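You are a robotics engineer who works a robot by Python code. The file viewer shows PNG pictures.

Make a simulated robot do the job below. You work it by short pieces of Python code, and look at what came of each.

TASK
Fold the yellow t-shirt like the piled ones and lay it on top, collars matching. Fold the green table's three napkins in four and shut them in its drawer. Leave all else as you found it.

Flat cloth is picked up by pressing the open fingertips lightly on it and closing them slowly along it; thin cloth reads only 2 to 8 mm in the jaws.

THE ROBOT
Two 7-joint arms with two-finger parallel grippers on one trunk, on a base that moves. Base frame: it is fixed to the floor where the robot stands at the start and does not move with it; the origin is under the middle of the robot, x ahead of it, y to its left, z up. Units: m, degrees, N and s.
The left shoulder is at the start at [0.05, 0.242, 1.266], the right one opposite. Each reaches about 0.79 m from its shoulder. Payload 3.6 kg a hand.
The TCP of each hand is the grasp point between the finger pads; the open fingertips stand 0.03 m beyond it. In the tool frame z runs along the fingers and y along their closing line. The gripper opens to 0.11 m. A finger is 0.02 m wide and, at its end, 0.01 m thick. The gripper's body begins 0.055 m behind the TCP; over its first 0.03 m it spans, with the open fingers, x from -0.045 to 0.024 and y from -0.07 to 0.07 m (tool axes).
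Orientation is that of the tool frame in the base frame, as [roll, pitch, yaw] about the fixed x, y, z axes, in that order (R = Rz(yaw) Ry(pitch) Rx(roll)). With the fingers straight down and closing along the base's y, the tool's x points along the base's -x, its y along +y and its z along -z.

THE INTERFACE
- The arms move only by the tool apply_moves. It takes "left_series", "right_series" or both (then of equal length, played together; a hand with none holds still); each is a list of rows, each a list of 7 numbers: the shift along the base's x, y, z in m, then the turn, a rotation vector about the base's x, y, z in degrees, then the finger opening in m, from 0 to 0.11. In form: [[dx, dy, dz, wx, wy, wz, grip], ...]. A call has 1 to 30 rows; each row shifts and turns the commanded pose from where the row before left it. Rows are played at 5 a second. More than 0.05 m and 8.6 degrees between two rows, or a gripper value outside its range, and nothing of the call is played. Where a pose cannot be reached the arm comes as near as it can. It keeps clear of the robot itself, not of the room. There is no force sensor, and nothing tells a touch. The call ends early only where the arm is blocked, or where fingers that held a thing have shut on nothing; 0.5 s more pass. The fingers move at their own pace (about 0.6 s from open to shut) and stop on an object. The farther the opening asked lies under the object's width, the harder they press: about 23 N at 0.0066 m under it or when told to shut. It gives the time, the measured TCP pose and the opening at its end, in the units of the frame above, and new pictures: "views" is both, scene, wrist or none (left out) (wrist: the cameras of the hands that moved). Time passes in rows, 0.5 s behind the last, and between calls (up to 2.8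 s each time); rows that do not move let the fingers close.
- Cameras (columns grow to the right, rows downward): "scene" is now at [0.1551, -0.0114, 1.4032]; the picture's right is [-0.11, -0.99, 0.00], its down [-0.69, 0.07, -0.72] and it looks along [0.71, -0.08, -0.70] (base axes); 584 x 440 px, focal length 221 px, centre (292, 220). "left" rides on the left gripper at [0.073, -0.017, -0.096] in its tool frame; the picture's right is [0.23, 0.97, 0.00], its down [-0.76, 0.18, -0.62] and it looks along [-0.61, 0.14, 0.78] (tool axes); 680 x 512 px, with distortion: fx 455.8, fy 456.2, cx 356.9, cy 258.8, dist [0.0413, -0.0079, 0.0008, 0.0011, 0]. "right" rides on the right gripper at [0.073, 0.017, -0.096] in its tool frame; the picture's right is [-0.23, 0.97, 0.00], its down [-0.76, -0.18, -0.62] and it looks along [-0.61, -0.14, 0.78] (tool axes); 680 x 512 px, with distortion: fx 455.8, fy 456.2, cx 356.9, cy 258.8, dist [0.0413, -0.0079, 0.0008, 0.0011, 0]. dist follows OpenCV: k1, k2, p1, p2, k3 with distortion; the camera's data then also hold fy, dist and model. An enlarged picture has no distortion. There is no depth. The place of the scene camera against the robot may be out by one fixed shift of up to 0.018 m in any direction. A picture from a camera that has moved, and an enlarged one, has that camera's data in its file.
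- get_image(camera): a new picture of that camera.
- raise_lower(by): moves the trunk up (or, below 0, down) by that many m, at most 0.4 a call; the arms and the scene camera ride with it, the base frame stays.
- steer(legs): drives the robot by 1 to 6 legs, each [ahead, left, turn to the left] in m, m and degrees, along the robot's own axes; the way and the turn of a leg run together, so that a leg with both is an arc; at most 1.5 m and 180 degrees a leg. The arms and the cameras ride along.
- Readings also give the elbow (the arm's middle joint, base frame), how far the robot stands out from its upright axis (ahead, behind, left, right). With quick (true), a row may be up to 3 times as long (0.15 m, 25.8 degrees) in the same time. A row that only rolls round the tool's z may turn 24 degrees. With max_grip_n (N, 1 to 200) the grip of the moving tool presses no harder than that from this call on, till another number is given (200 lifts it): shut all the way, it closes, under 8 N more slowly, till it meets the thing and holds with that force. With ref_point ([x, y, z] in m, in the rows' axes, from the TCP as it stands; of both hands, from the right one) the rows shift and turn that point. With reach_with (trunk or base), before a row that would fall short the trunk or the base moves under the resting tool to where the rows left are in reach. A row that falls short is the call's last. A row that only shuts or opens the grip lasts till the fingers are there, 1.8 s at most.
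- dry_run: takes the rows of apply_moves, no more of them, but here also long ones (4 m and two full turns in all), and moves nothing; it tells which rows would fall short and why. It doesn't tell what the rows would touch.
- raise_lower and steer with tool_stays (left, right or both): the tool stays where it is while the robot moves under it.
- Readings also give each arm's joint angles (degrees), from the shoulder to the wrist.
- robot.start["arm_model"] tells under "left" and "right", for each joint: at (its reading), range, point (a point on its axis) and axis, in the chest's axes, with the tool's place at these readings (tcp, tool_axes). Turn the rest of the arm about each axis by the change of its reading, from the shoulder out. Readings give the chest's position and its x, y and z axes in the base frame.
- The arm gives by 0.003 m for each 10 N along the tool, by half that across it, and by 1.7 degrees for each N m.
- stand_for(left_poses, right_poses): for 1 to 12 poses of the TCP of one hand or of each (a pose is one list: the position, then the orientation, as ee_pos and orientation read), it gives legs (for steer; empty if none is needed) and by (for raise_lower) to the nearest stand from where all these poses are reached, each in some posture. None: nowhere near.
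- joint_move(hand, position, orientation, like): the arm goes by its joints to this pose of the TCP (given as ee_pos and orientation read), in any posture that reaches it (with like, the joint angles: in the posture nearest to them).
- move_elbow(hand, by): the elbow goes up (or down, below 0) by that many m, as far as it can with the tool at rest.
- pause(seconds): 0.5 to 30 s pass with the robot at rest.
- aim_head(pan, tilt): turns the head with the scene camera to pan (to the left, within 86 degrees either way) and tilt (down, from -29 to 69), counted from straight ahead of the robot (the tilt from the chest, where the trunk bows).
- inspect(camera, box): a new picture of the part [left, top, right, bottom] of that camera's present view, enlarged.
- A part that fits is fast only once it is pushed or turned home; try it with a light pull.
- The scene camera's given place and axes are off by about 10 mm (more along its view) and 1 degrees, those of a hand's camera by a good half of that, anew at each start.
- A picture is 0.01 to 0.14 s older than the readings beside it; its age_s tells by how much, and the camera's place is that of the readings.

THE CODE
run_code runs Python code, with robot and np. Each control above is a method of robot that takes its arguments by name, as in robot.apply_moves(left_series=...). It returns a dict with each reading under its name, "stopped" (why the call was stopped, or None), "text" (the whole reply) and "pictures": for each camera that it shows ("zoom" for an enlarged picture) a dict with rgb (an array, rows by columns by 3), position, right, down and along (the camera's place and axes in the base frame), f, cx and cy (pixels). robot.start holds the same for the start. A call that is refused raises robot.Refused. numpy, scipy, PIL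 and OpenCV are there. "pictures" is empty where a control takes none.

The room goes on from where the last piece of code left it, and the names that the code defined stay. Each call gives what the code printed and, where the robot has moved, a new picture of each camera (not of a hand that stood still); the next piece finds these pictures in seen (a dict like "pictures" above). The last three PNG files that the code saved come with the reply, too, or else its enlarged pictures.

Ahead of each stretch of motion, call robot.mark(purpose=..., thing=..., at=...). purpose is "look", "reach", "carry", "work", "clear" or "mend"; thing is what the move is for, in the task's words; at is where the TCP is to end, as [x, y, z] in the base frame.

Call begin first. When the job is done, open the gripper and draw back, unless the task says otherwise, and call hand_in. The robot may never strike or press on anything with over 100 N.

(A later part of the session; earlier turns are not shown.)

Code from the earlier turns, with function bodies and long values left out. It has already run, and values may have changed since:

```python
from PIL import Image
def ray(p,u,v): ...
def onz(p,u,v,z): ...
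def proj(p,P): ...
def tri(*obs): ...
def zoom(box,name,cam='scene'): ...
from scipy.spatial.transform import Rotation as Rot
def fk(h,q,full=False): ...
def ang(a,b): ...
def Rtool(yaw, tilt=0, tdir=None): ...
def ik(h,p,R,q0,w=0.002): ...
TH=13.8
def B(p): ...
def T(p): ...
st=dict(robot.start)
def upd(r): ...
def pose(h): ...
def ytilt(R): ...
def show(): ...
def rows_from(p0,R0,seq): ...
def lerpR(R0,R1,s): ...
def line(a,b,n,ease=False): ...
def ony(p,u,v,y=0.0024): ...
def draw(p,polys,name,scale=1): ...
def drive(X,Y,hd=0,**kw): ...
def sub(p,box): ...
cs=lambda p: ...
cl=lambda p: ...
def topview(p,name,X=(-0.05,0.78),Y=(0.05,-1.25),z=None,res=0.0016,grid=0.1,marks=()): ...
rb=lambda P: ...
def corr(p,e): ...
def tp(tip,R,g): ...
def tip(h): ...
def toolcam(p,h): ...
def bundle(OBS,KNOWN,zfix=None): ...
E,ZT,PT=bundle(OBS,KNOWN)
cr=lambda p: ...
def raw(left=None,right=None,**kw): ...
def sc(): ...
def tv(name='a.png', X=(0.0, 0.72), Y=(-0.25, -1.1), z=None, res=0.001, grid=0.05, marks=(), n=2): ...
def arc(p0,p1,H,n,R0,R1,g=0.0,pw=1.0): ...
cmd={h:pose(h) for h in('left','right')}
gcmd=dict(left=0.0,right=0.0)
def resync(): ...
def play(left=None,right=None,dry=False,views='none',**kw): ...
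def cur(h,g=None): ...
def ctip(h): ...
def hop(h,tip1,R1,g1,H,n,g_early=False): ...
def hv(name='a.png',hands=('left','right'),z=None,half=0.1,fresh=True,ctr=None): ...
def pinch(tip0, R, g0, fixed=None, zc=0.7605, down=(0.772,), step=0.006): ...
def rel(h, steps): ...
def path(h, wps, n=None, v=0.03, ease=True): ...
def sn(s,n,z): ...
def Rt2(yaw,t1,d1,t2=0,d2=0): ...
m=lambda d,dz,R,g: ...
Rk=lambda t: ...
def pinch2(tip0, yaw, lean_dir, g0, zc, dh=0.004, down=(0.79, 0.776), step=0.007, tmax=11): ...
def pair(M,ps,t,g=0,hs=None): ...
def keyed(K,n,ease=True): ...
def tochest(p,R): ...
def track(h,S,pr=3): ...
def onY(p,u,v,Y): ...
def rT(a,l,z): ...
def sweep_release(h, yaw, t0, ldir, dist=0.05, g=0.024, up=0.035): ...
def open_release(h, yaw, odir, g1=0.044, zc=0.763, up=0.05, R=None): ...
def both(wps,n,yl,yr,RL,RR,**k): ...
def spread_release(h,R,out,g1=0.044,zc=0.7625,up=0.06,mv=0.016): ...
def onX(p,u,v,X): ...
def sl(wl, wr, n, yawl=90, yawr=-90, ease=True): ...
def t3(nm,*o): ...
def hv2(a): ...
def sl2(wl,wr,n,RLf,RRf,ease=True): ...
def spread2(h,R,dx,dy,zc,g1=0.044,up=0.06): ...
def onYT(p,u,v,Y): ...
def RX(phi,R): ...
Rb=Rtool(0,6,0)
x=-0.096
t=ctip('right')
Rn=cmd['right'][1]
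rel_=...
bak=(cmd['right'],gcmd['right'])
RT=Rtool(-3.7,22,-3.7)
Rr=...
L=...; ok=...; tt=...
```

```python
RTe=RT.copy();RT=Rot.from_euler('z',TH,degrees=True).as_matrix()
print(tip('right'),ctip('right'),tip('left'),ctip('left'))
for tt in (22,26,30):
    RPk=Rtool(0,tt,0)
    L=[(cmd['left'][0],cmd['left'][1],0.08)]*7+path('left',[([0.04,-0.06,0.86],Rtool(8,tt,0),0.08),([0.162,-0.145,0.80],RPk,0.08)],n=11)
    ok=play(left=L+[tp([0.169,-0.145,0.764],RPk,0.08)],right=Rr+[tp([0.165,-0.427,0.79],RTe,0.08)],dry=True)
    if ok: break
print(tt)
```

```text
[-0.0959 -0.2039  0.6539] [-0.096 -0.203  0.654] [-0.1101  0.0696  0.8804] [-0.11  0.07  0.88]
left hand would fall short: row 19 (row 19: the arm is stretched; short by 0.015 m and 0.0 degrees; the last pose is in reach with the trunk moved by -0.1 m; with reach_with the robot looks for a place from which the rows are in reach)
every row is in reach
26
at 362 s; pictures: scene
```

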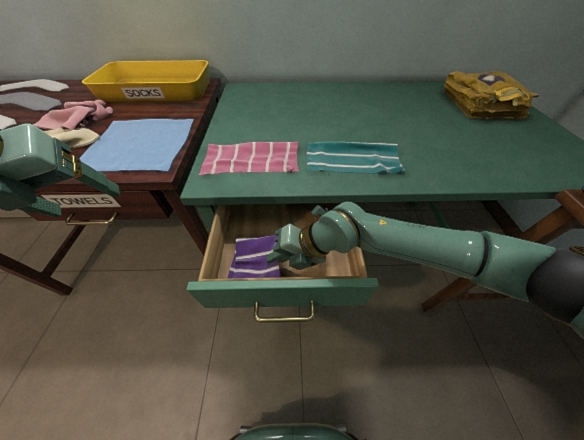

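```python
robot.mark(purpose='clear',thing='purple napkin',at=list(B(rel_[-1][0])))
play(left=L[:5],right=Rr[:5])
robot.mark(purpose='reach',thing='pink napkin',at=list(B([0.169,-0.145,0.764])))
play(left=L[5:],right=Rr[5:]);show();sa=zoom([190,190,330,295],'a.png');hv('b.png',z=ZT+0.003,half=0.15)
```

```text
t 367.5 stopped None | robot T [-0.6285 -0.2484] -0.2 chest T [-0.5208 -0.2482  1.0488] bow 17.3 trunk [-0.162, 0.601] [0.82, 0.32, 0.31, 0.36]
left tcp [ 0.1486 -0.1454  0.8267] tip [ 0.1617 -0.1457  0.7997] (np.float64(-0.0), np.float64(25.8), np.float64(-1.0)) grip 0.0799 q [95.8, 3.9, -68.3, 39.0, 77.4, -85.2, -121.3] elbow [-0.1927 -0.0133  0.991 ]
right tcp [ 0.139  -0.4272  0.8579] tip [ 0.1501 -0.4278  0.83  ] (np.float64(-3.6), np.float64(21.8), np.float64(-3.0)) grip 0.0803 q [109.0, 15.2, -96.5, 46.3, -120.7, 81.4, 13.6] elbow [-0.1948 -0.5453  1.0492]
at 368 s; pictures: scene, right, left, a.png, b.png
```

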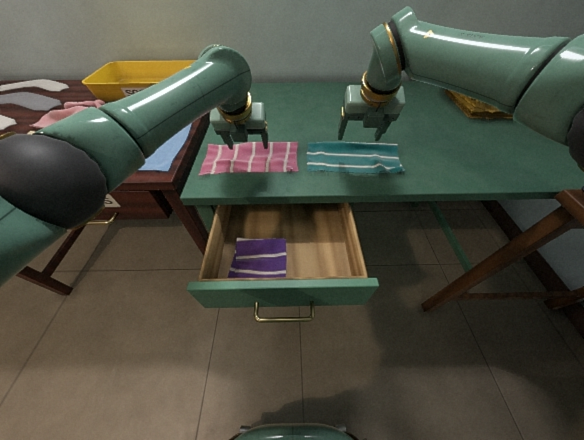

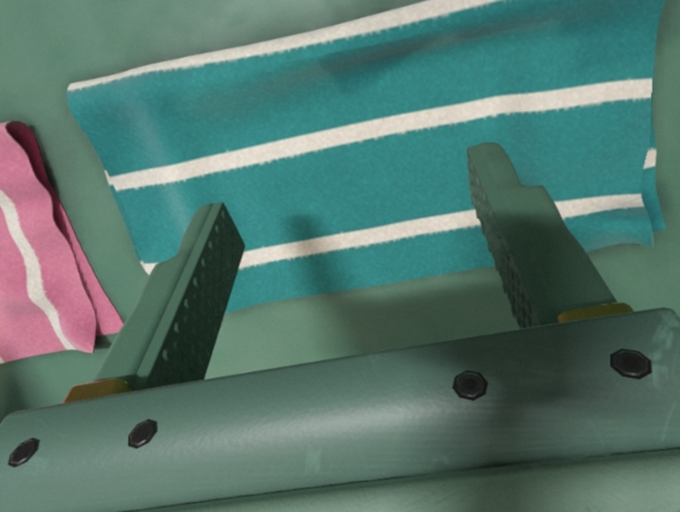

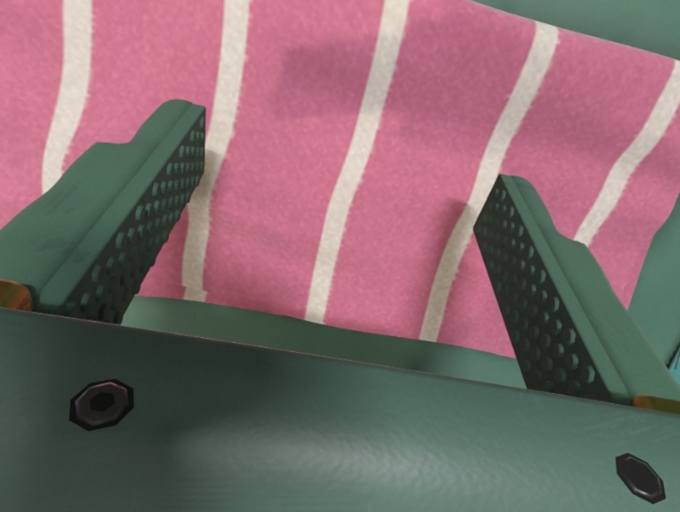

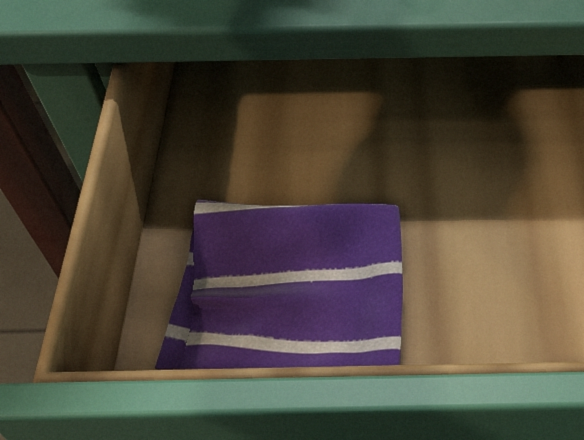

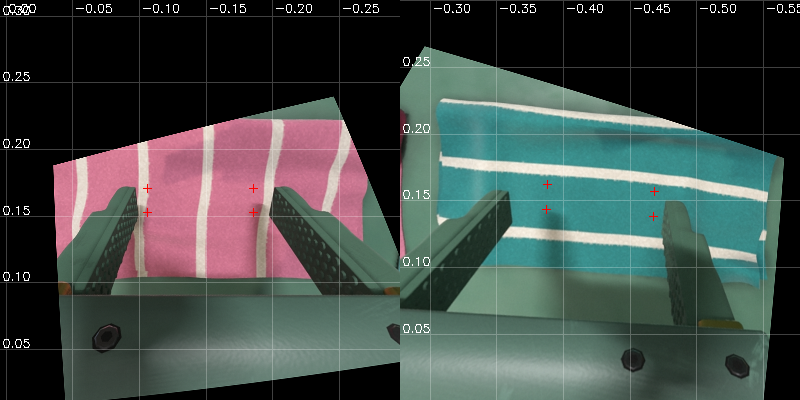

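```python
pl=np.array([0.167,-0.1472,0]);pr=np.array([0.162,-0.431,0])
L=[tp(pl+[-0.003,0.001,0.792],RPk,0.08),tp(pl+[-0.001,0,0.783],RPk,0.08)]+[tp(pl+[0,0,z],RPk,0.08) for z in (0.775,0.769,0.7648)]
Rr=[tp(pr+[-0.007,0.002,0.812],RTe,0.08),tp(pr+[-0.002,0,0.792],RTe,0.08)]+[tp(pr+[0,0,z],RTe,0.08) for z in (0.778,0.770,0.7658)]
if play(left=L,right=Rr,dry=True):
    play(left=L,right=Rr);print(tip('left').round(4),tip('right').round(4),pose('left')[1][:,1].round(4),pose('right')[1][:,1].round(4))
```

```text
every row is in reach
[ 0.1668 -0.1483  0.7667] [ 0.1608 -0.4309  0.7682] [-0.0013 -1.      0.0063] [-0.0604 -0.9982 -0.0016]
at 369 s; pictures: scene, right, left
```

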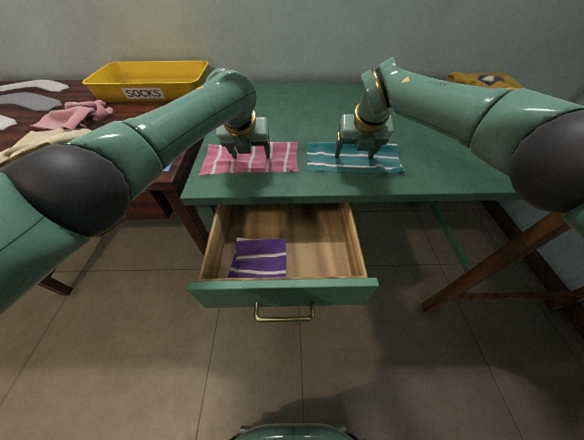

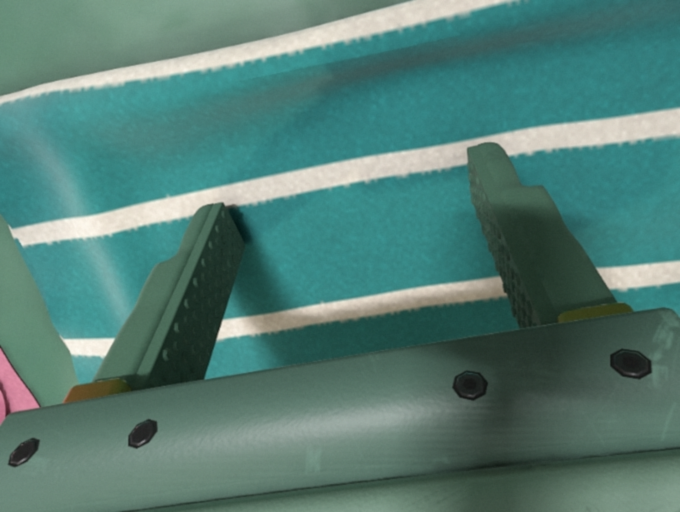

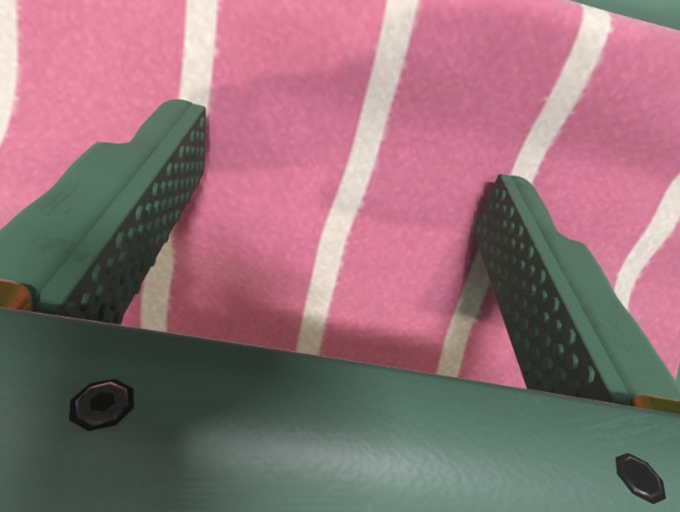

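```python
gs=(0.08,0.072,0.063,0.054,0.045,0.036,0.027,0.019,0.012,0,0)
L=[tp(pl+[0,0,0.7635+0.0003*(i%2)],RPk,g) for i,g in enumerate(gs)]
Rr=[tp(pr+[0,0,0.7650+0.0003*(i%2)],RTe,g) for i,g in enumerate(gs)]
play(left=L,right=Rr);print(tip('left').round(4),st['left_grip_width'],tip('right').round(4),st['right_grip_width'])
zoom([190,110,410,200],'b.png')
robot.mark(purpose='work',thing='pink and teal napkins',at=list(B(pl+[0,0,0.81])))
play(left=[tp(pl+[0,0,z],RPk,0) for z in (0.775,0.792,0.812)],right=[tp(pr+[0,0,z],RTe,0) for z in (0.776,0.793,0.813)]);show()
zoom([195,115,305,195],'a.png');zoom([305,115,415,195],'c.png')
```

```text
[ 0.1669 -0.1483  0.7667] 0.0029 [ 0.1609 -0.431   0.7682] 0.0037
t 379.2 stopped None | robot T [-0.6285 -0.2484] -0.2 chest T [-0.5206 -0.248   1.0487] bow 17.3 trunk [-0.162, 0.601] [0.83, 0.32, 0.31, 0.34]
left tcp [ 0.154  -0.148   0.8394] tip [ 0.167  -0.1482  0.8124] (np.float64(-0.1), np.float64(25.7), np.float64(-1.0)) grip 0.0029 q [97.4, 1.4, -66.2, 34.3, 77.0, -85.7, -123.9] elbow [-0.1919 -0.0261  1.0009]
right tcp [ 0.15   -0.4299  0.8406] tip [ 0.1612 -0.4305  0.8128] (np.float64(-3.9), np.float64(22.0), np.float64(-3.0)) grip 0.0035 q [106.7, 12.2, -96.1, 39.0, -119.7, 78.9, 10.9] elbow [-0.1926 -0.5284  1.037 ]
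at 379 s; pictures: scene, right, left, b.png, a.png, c.png
```

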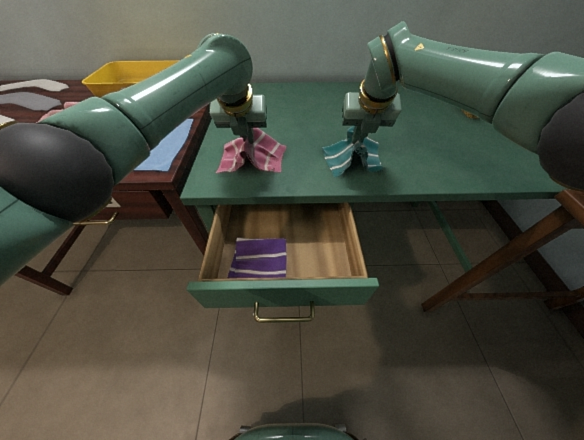

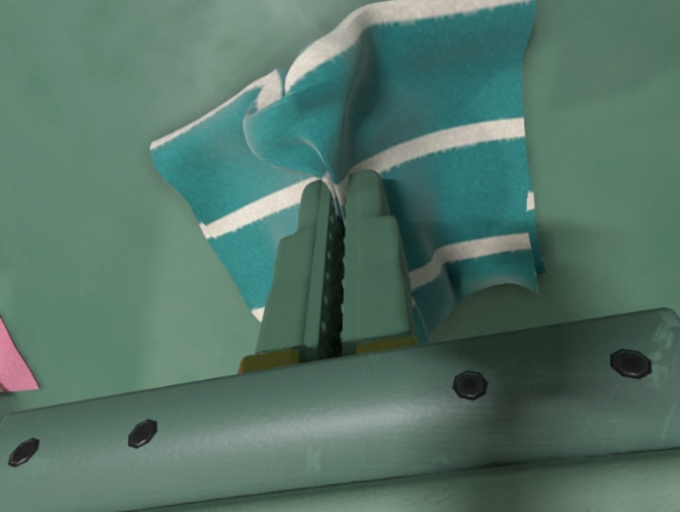

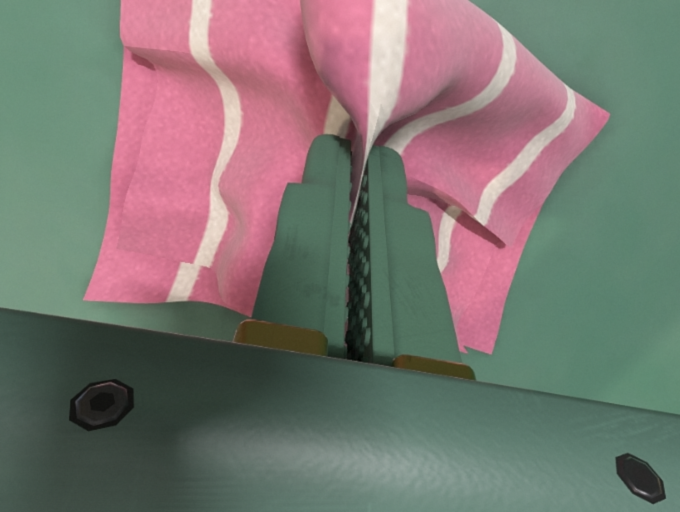

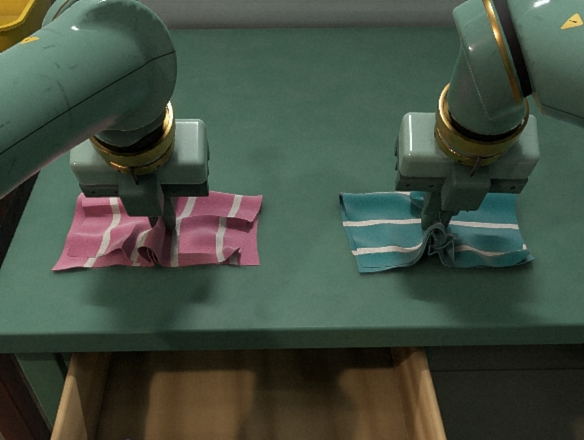

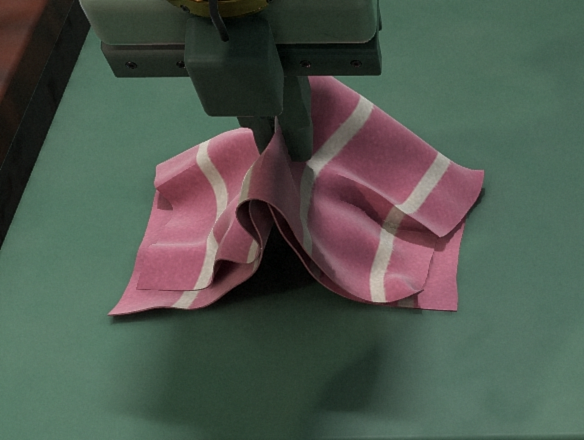

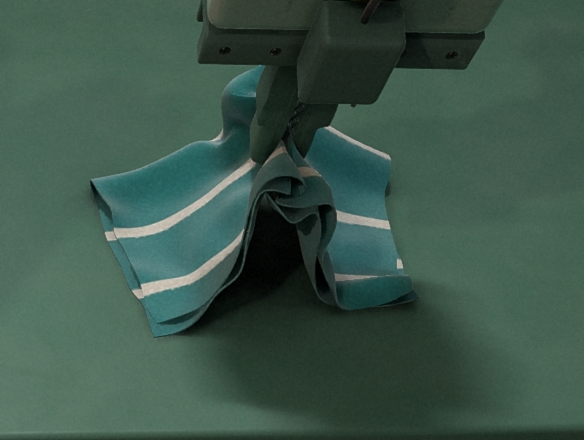

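```python
Rp=Rtool(0,19,0);x=-0.072
L=path('left',[([0.145,-0.152,0.875],RPk,0),([0.06,-0.20,0.895],Rtool(0,22,0),0),([-0.052,-0.27,0.882],RX(-4,Rp),0),([x,-0.315,0.82],RX(-10,Rp),0),([x,-0.335,0.755],RX(-15,Rp),0)],n=17)
Rr=path('right',[([0.145,-0.44,0.88],RTe,0),([0.09,-0.52,0.91],Rtool(-3.7,20,-3.7),0)],n=9)
if play(left=L,right=Rr,dry=True):
    robot.mark(purpose='carry',thing='pink napkin',at=list(B([x,-0.335,0.755])))
    play(left=L,right=Rr);show();sa=zoom([260,190,400,295],'a.png');zoom([370,80,490,200],'b.png')
```

```text
every row is in reach
t 383.1 stopped None | robot T [-0.6285 -0.2484] -0.2 chest T [-0.5209 -0.2481  1.0491] bow 17.3 trunk [-0.162, 0.601] [0.76, 0.32, 0.31, 0.47]
left tcp [-0.0815 -0.3285  0.7826] tip [-0.0719 -0.336   0.7552] (np.float64(4.8), np.float64(24.0), np.float64(-38.0)) grip 0.0029 q [81.8, 5.7, -76.1, 91.7, 79.0, -99.9, -67.0] elbow [-0.2163 -0.0045  0.915 ]
right tcp [ 0.0792 -0.5198  0.938 ] tip [ 0.0895 -0.5205  0.9098] (np.float64(-3.8), np.float64(20.1), np.float64(-4.0)) grip 0.0035 q [120.2, 36.4, -98.6, 71.1, -119.6, 91.5, 11.8] elbow [-0.2415 -0.6524  1.0989]
at 383 s; pictures: scene, right, left, a.png, b.png
```

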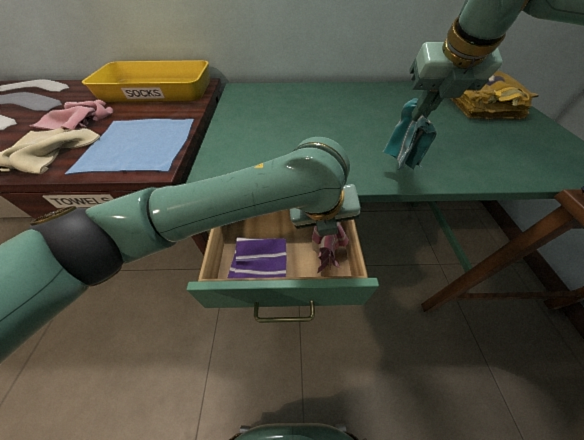

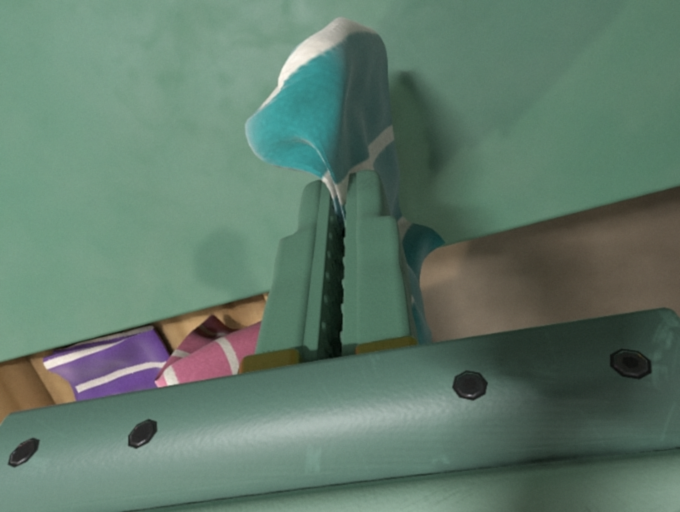

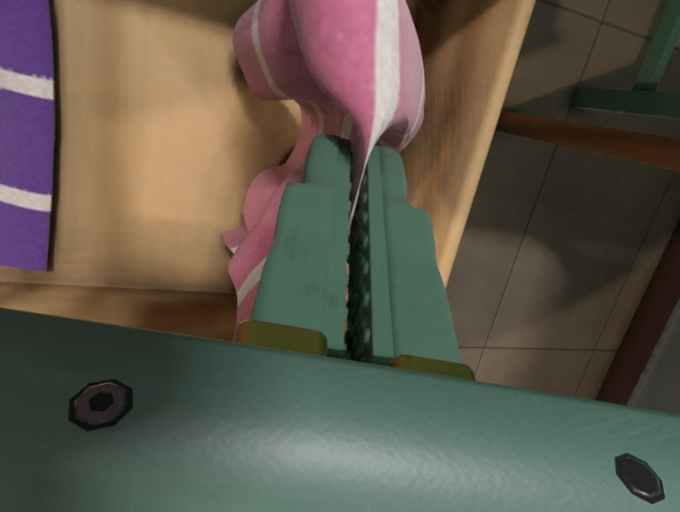

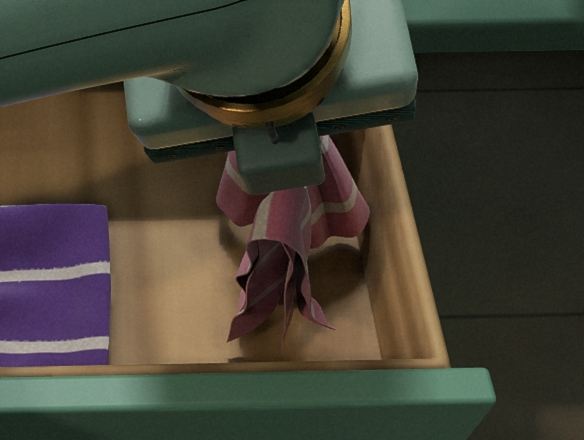

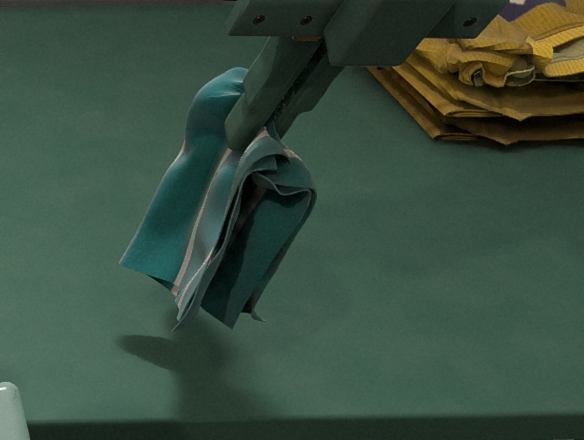

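```python
L=path('left',[([x,-0.360,0.746],RX(-22,Rp),0),([x,-0.368,0.731],RX(-27,Rp),0),([x,-0.344,0.708],RX(-32,Rp),0),([x,-0.306,0.680],RX(-36,Rp),0),([x,-0.274,0.657],RX(-40,Rp),0)],n=12)
if play(left=L,dry=True):
    robot.mark(purpose='work',thing='pink napkin',at=list(B([x,-0.274,0.657])))
    play(left=L);show();sa=zoom([260,190,400,295],'a.png')
    Image.fromarray(robot.get_image(camera='right')['pictures']['right']['rgb']).save('b.png')
```

```text
every row is in reach
t 388.4 stopped None | robot T [-0.6285 -0.2484] -0.2 chest T [-0.5209 -0.2481  1.0491] bow 17.3 trunk [-0.162, 0.601] [0.76, 0.32, 0.43, 0.47]
left tcp [-0.0819 -0.2566  0.6787] tip [-0.0722 -0.2748  0.6569] (np.float64(12.3), np.float64(43.5), np.float64(-62.0)) grip 0.0029 q [61.0, 26.2, -71.1, 96.1, 62.3, -53.7, -95.2] elbow [-0.2933  0.106   0.8391]
right tcp [ 0.0792 -0.5199  0.9379] tip [ 0.0895 -0.5206  0.9097] (np.float64(-3.8), np.float64(20.1), np.float64(-4.0)) grip 0.0035 q [120.2, 36.4, -98.6, 71.1, -119.6, 91.5, 11.8] elbow [-0.2415 -0.6524  1.0989]
at 388 s; pictures: scene, left, a.png, b.png
```

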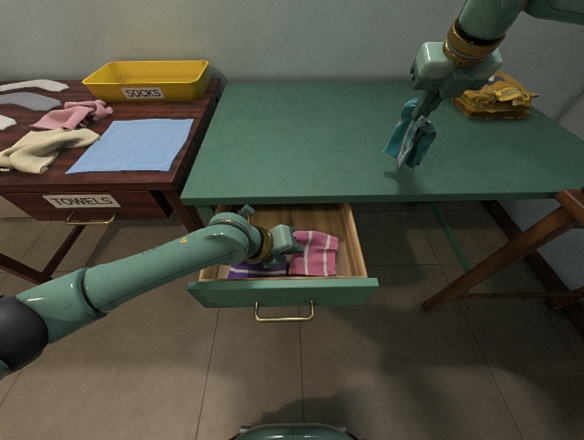

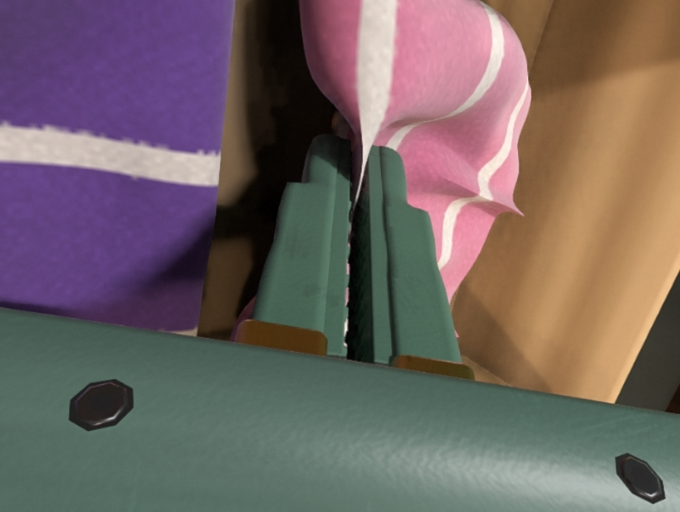

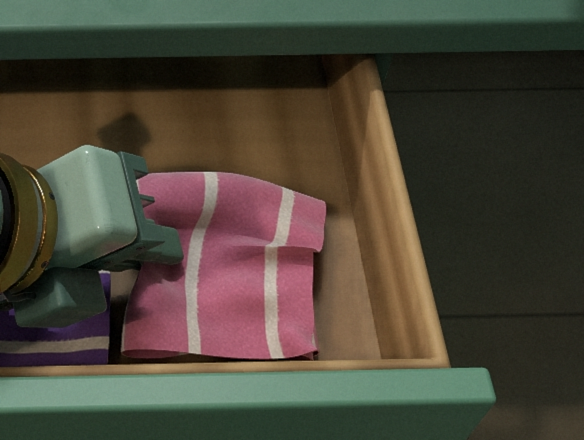

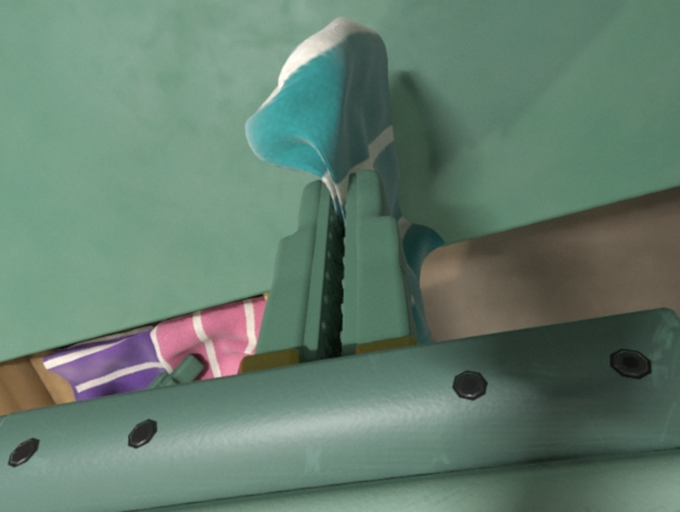

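```python
t=ctip('left');Rn=cmd['left'][1]
rel_=[tp(t+[0,0.001,0.001],Rn,0.014),tp(t+[-0.001,0.006,0.005],Rn,0.017),tp(t+[-0.004,0.019,0.015],Rn,0.017),tp(t+[-0.007,0.034,0.030],Rn,0.017),tp(t+[-0.008,0.046,0.055],RX(-35,Rp),0.017)]
bak=(cmd['left'],gcmd['left']);cmd['left']=rel_[-1][:2];gcmd['left']=0.017
L=rel_+path('left',[([-0.085,-0.18,0.80],RX(-22,Rp),0.017),([-0.13,-0.06,0.86],RX(-8,Rtool(20,19,0)),0.017),([-0.18,0.03,0.86],Rtool(45,20,0),0.017)],n=12)
cmd['left'],gcmd['left']=bak
if play(left=L,dry=True):
    robot.mark(purpose='clear',thing='pink napkin',at=list(B([-0.18,0.03,0.86])))
    play(left=L);show();sa=zoom([215,205,365,300],'a.png');sb=zoom([280,215,360,285],'b.png')
    zoom([20,270,300,420],'c.png','right')
```

```text
every row is in reach
t 392.3 stopped None | robot T [-0.6285 -0.2484] -0.2 chest T [-0.5207 -0.2481  1.0487] bow 17.3 trunk [-0.162, 0.601] [0.76, 0.32, 0.6, 0.47]
left tcp [-0.1902  0.0298  0.8882] tip [-0.18    0.0297  0.86  ] (np.float64(46.8), np.float64(19.8), np.float64(-1.0)) grip 0.0176 q [97.7, 74.0, -73.5, 142.2, 110.2, -107.6, -33.2] elbow [-0.388   0.2858  1.033 ]
right tcp [ 0.0792 -0.5199  0.9378] tip [ 0.0895 -0.5206  0.9096] (np.float64(-3.8), np.float64(20.1), np.float64(-4.0)) grip 0.0035 q [120.2, 36.4, -98.6, 71.1, -119.6, 91.6, 11.8] elbow [-0.2415 -0.6524  1.0989]
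at 392 s; pictures: scene, left, a.png, b.png, c.png
```

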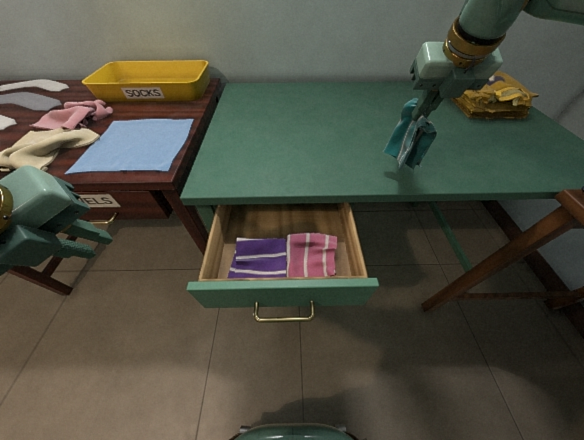

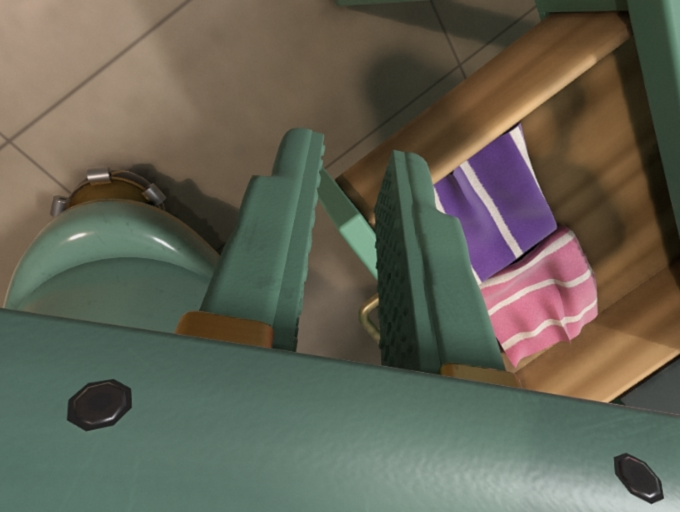

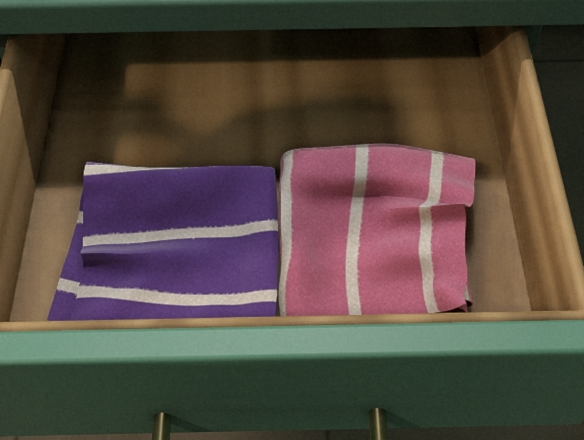

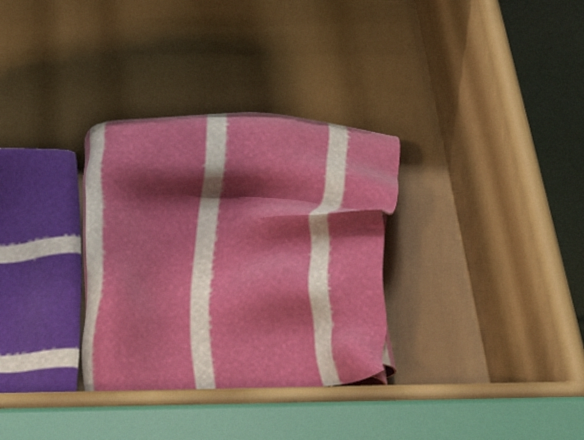

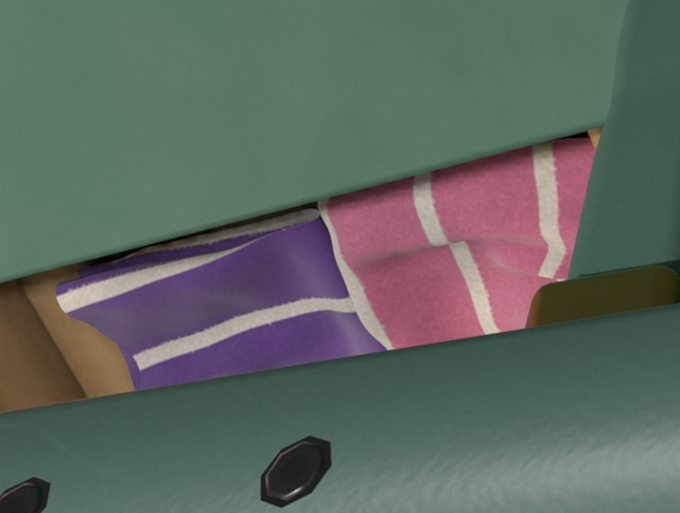

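```python
lz=zoom([470,205,630,375],'a.png','left');lz2=zoom([420,110,600,300],'b.png','left')
```

```text
at 392 s; pictures: a.png, b.png
```

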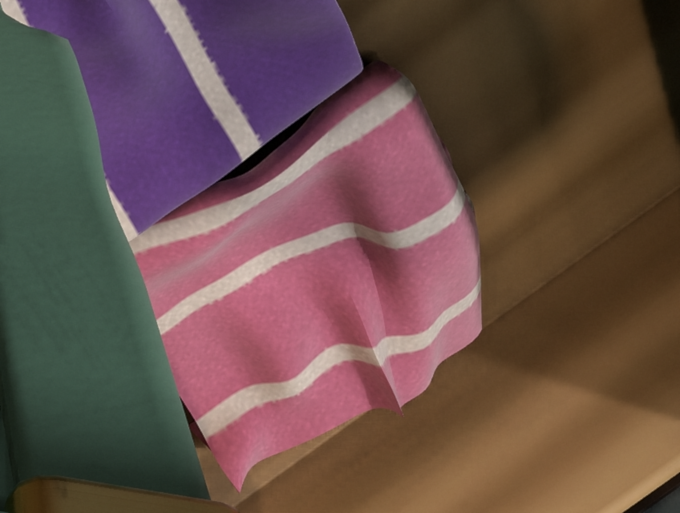

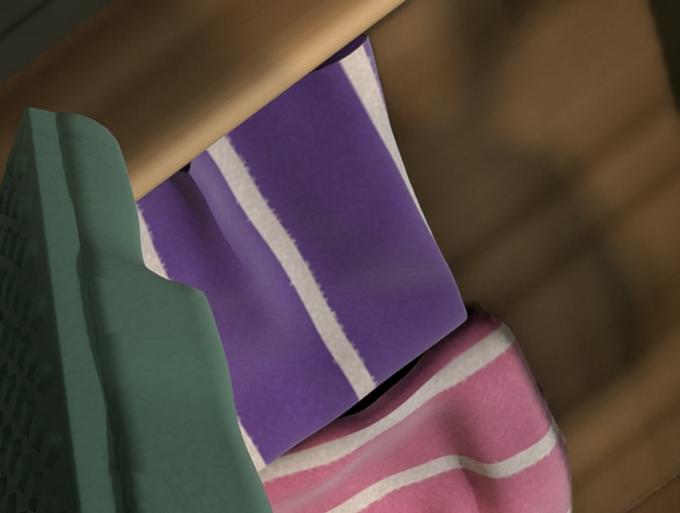

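```python
a,b=cs(sb),cl(lz)
t3('pink far s3',(a,99,127),(b,411,87))
t3('pink far s2',(a,217,118),(b,462,200))
t3('pink far s1',(a,338,125),(b,478,293))
t3('pink far corner',(a,399,138),(b,481,330))
t3('pink pleat end',(a,395,212),(b,401,412))
t3('pink s2 pleat',(a,209,198),(b,358,232))
t3('pink near corner',(a,383,362),(b,241,491))
t3('pink s1 near',(a,331,385),(b,200,428))
t3('purple fold far',(a,76,151),(b,362,68))
t3('purple s2 fold',(a,80,245),(b,252,150))
t3('purple s1 fold',(a,78,357),(b,130,235))
a,b=cs(sa),cl(lz2)
t3('purple far corner',(a,84,170),(b,350,60))
```

```text
pink far s3 [-0.0253 -0.2477  0.6538] [0.0021, 0.0021]
pink far s2 [-0.0266 -0.2968  0.6609] [0.0022, 0.0022]
pink far s1 [-0.0301 -0.3469  0.6573] [0.0036, 0.0036]
pink far corner [-0.0319 -0.3732  0.6507] [0.0029, 0.0029]
pink pleat end [-0.0774 -0.3625  0.6671] [0.003, 0.003]
pink s2 pleat [-0.0587 -0.2921  0.6504] [0.0023, 0.0023]
pink near corner [-0.1398 -0.3493  0.6657] [0.0036, 0.0036]
pink s1 near [-0.1384 -0.3332  0.6455] [0.0026, 0.0026]
purple fold far [-0.0325 -0.2377  0.6451] [0.0032, 0.0032]
purple s2 fold [-0.0762 -0.2393  0.6439] [0.0026, 0.0026]
purple s1 fold [-0.1242 -0.2385  0.6436] [0.0024, 0.0024]
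purple far corner [-0.0422 -0.1124  0.6606] [0.003, 0.003]
at 392 s; pictures: none, as the robot has not moved
```

```python
zoom([378,90,448,175],'a.png');zoom([230,0,460,260],'b.png','right')
```

```text
at 392 s; pictures: a.png, b.png
```

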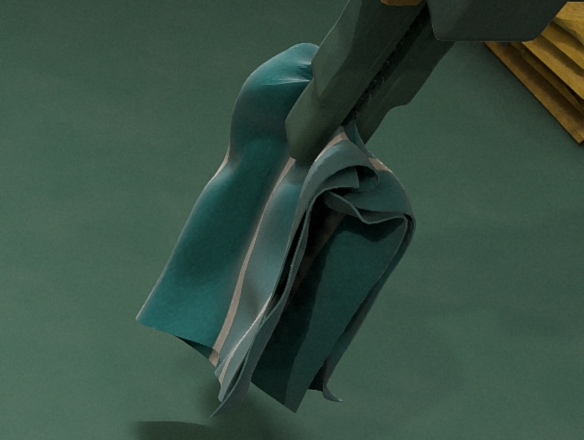

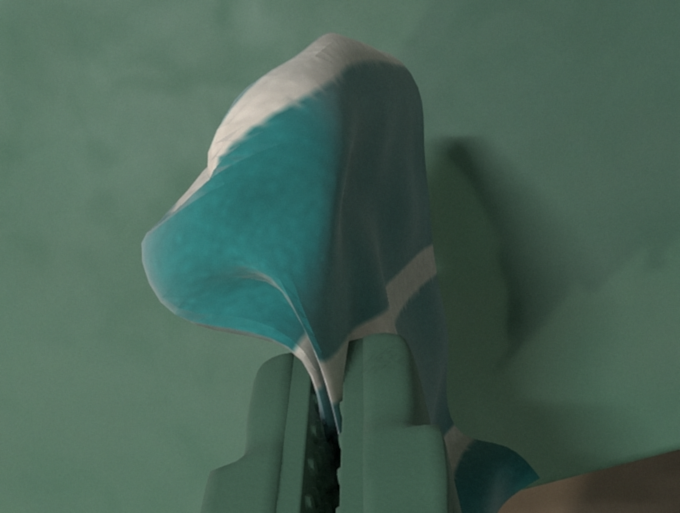

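```python
Rq=Rtool(0,16,0);x=-0.082
Rr=path('right',[([0.0,-0.50,0.895],Rtool(-2,18,-2),0),([-0.066,-0.45,0.865],RX(3,Rq),0)],n=7)
robot.mark(purpose='carry',thing='teal napkin',at=list(B([x,-0.205,0.669])))
play(right=Rr);ra=robot.get_image(camera='right')['pictures']['right'];Image.fromarray(ra['rgb']).save('a.png')
uv=proj(cr(ra),[B([-0.08,-0.31,0.65])])[0];print(uv)
rz=zoom([max(0,uv[0]-110),max(0,uv[1]-100),uv[0]+110,uv[1]+100],'b.png','right')
```

```text
[222.8804 174.7848]
at 395 s; pictures: scene, right, a.png, b.png
```

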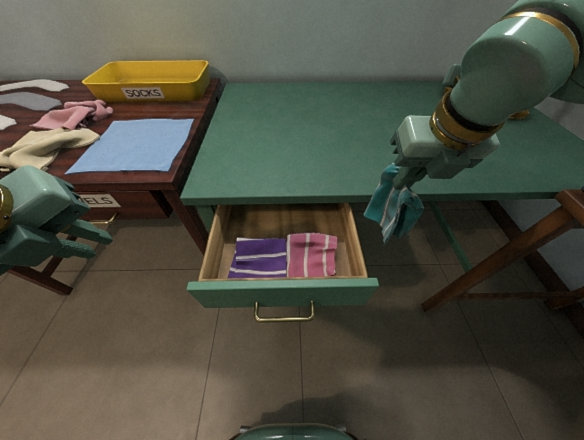

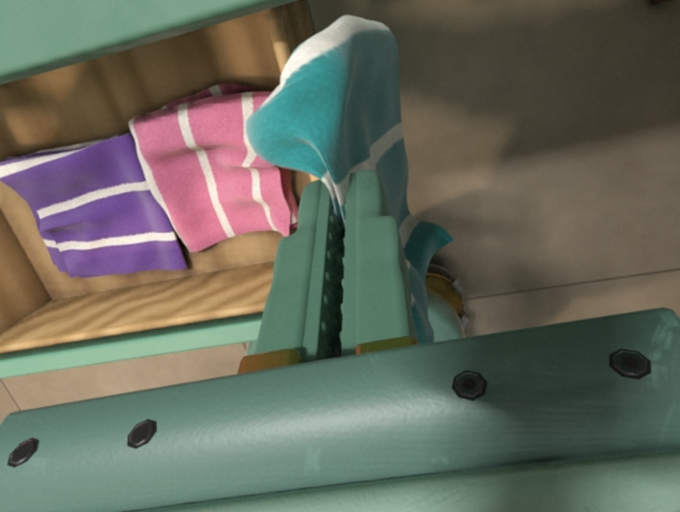

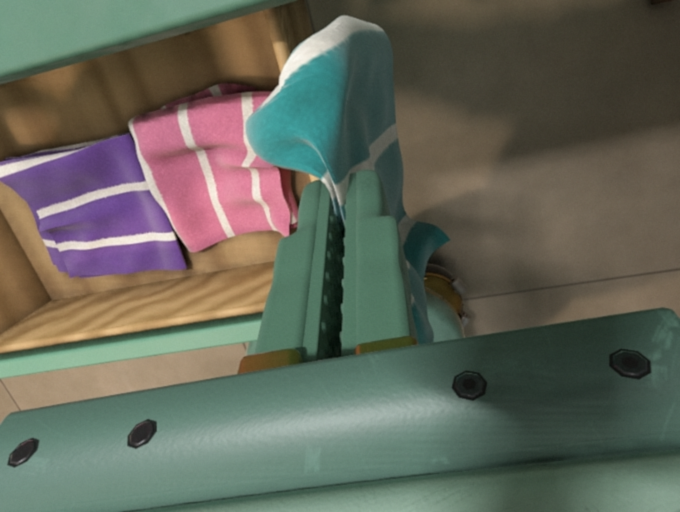

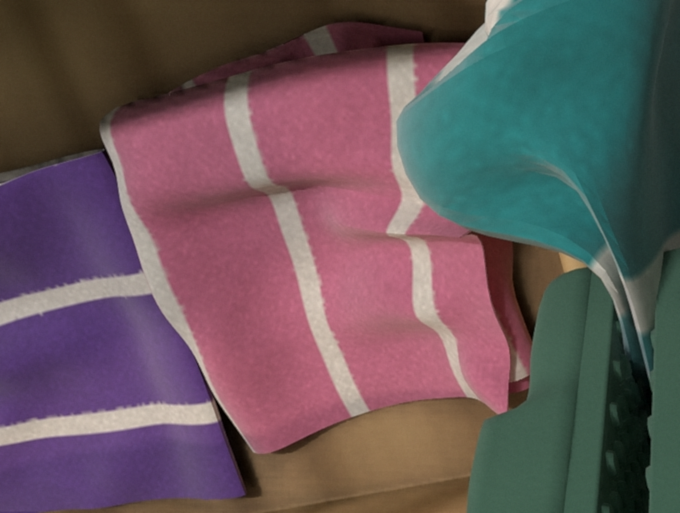

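```python
Rr=path('right',[([x,-0.30,0.84],RX(6,Rq),0),([x,-0.18,0.805],RX(11,Rq),0),([x,-0.135,0.772],RX(16,Rq),0)],n=12)
if play(right=Rr,dry=True):
    play(right=Rr);show();sb=zoom([205,205,295,290],'a.png')
```

```text
every row is in reach
t 398.4 stopped None | robot T [-0.6285 -0.2484] -0.2 chest T [-0.5207 -0.2478  1.0484] bow 17.3 trunk [-0.162, 0.601] [0.6, 0.32, 0.6, 0.3]
left tcp [-0.1905  0.0297  0.8885] tip [-0.1804  0.0295  0.8603] (np.float64(46.6), np.float64(19.7), np.float64(-1.0)) grip 0.0176 q [97.9, 73.9, -73.5, 142.2, 110.5, -107.8, -33.2] elbow [-0.388   0.2859  1.032 ]
right tcp [-0.0905 -0.1429  0.8   ] tip [-0.0823 -0.1351  0.7722] (np.float64(-4.5), np.float64(22.3), np.float64(44.0)) grip 0.0035 q [99.9, 2.8, -93.5, 88.2, -136.8, 82.7, 67.7] elbow [-0.1933 -0.4766  1.0009]
at 398 s; pictures: scene, right, a.png
```

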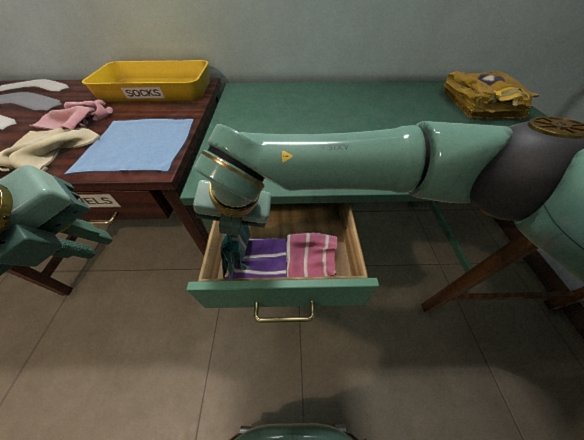

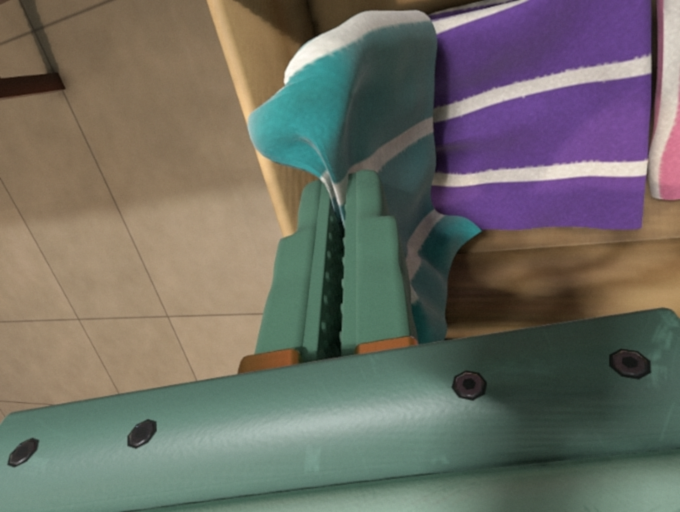

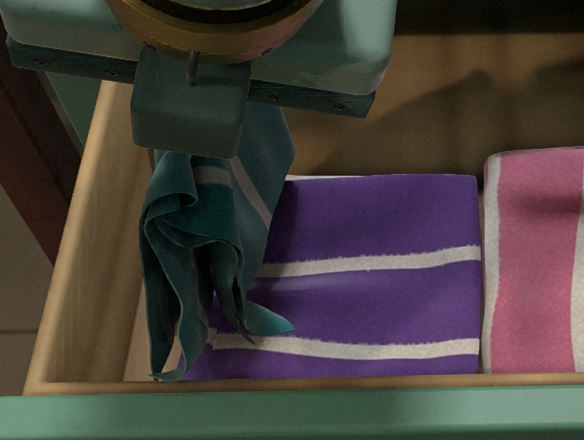

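```python
ra=robot.get_image(camera='right')['pictures']['right']
t3('curl',(cs(sb),293,328),(cr(ra),481,232))
t3('far lead',(cs(sb),294,160),(cr(ra),436,22))
t3('s2 lead',(cs(sb),270,222),(cr(ra),434,125))
for nm,uv in dict(trail=(152,377),inner=(254,342)).items(): print(nm,onX(cs(sb),*uv,-0.138).round(3))
```

```text
curl [-0.132  -0.1629  0.6859] [0.0022, 0.0022]
far lead [-0.0319 -0.1515  0.6664] [0.0032, 0.0032]
s2 lead [-0.0759 -0.1464  0.6803] [0.0027, 0.0027]
trail [-0.138 -0.093  0.652]
inner [-0.138 -0.145  0.686]
at 400 s; pictures: none, as the robot has not moved
```

```python
Rr=path('right',[([x,-0.112,0.768],RX(23,Rq),0),([x,-0.106,0.752],RX(28,Rq),0),([x,-0.138,0.727],RX(32,Rq),0),([x,-0.182,0.698],RX(36,Rq),0),([x,-0.222,0.672],RX(39,Rq),0)],n=13)
if play(right=Rr,dry=True):
    robot.mark(purpose='work',thing='teal napkin',at=list(B([x,-0.222,0.672])))
    play(right=Rr);show();sb=zoom([205,205,315,290],'a.png');lz=zoom([420,110,620,330],'b.png','left')
```

```text
every row is in reach
t 402.7 stopped None | robot T [-0.6285 -0.2484] -0.2 chest T [-0.5207 -0.248   1.0483] bow 17.4 trunk [-0.162, 0.601] [0.6, 0.32, 0.6, 0.43]
left tcp [-0.1905  0.0297  0.8885] tip [-0.1804  0.0295  0.8603] (np.float64(46.6), np.float64(19.7), np.float64(-1.0)) grip 0.0176 q [97.9, 73.9, -73.5, 142.2, 110.5, -107.8, -33.2] elbow [-0.388   0.2859  1.032 ]
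right tcp [-0.0899 -0.241   0.6941] tip [-0.0815 -0.2229  0.6717] (np.float64(-10.4), np.float64(41.8), np.float64(65.0)) grip 0.0035 q [74.9, 28.8, -86.7, 98.6, -138.1, 47.3, 67.3] elbow [-0.2603 -0.6156  0.89  ]
at 403 s; pictures: scene, right, a.png, b.png
```

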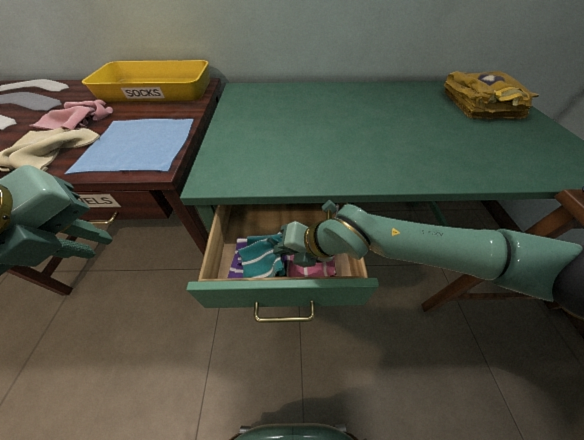

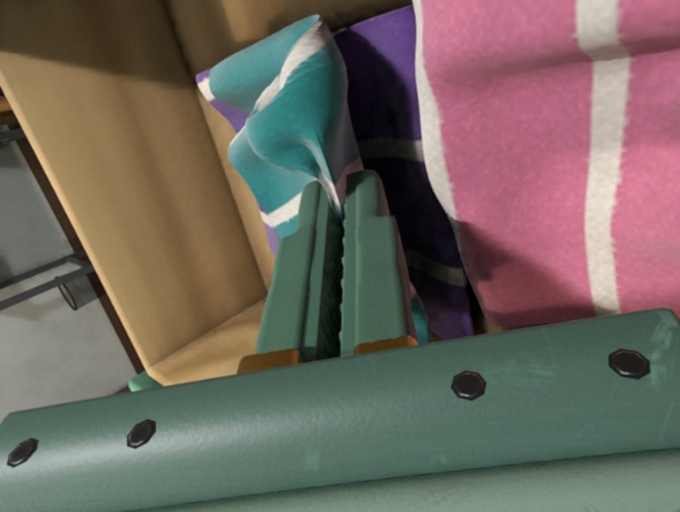

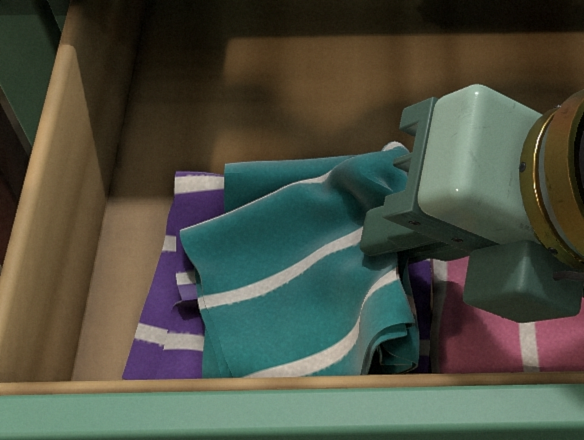

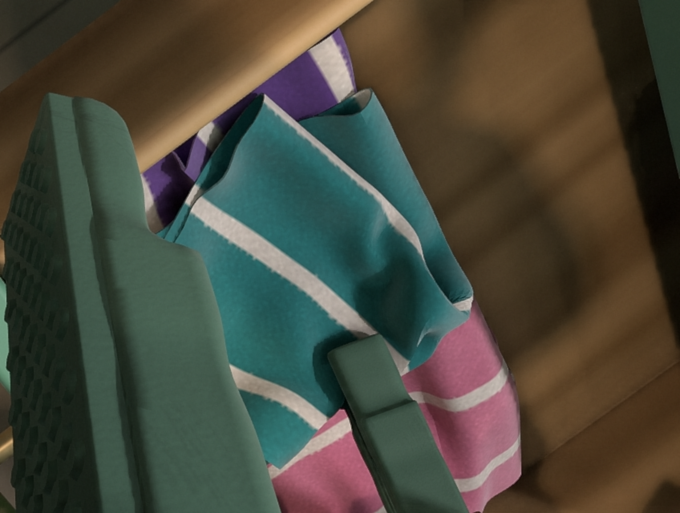

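```python
a,b=cs(sb),cl(lz)
t3('top far corner',(a,182,230),(b,263,95))
t3('low far corner',(a,225,163),(b,370,91))
t3('top s2 end',(a,199,303),(b,190,203))
t3('top fold edge mid',(a,322,180),(b,385,203))
t3('fold far end',(a,395,147),(b,470,300))
t3('top s2 at tip',(a,360,238),(b,368,335))
t3('purple far corner',(a,176,175),(b,338,32))
zoom([225,225,295,285],'a.png');zoom([430,135,540,250],'b.png','left');zoom([170,0,450,300],'c.png','right')
```

```text
top far corner [-0.0646 -0.1185  0.6492] [0.0032, 0.0032]
low far corner [-0.0327 -0.1378  0.6592] [0.0035, 0.0035]
top s2 end [-0.1075 -0.1331  0.6553] [0.0031, 0.0031]
top fold edge mid [-0.0416 -0.1864  0.6554] [0.0038, 0.0038]
fold far end [-0.0404 -0.2245  0.6842] [0.0022, 0.0022]
top s2 at tip [-0.0836 -0.2096  0.6802] [0.0015, 0.0015]
purple far corner [-0.0343 -0.1128  0.6538] [0.0022, 0.0022]
at 403 s; pictures: a.png, b.png, c.png
```

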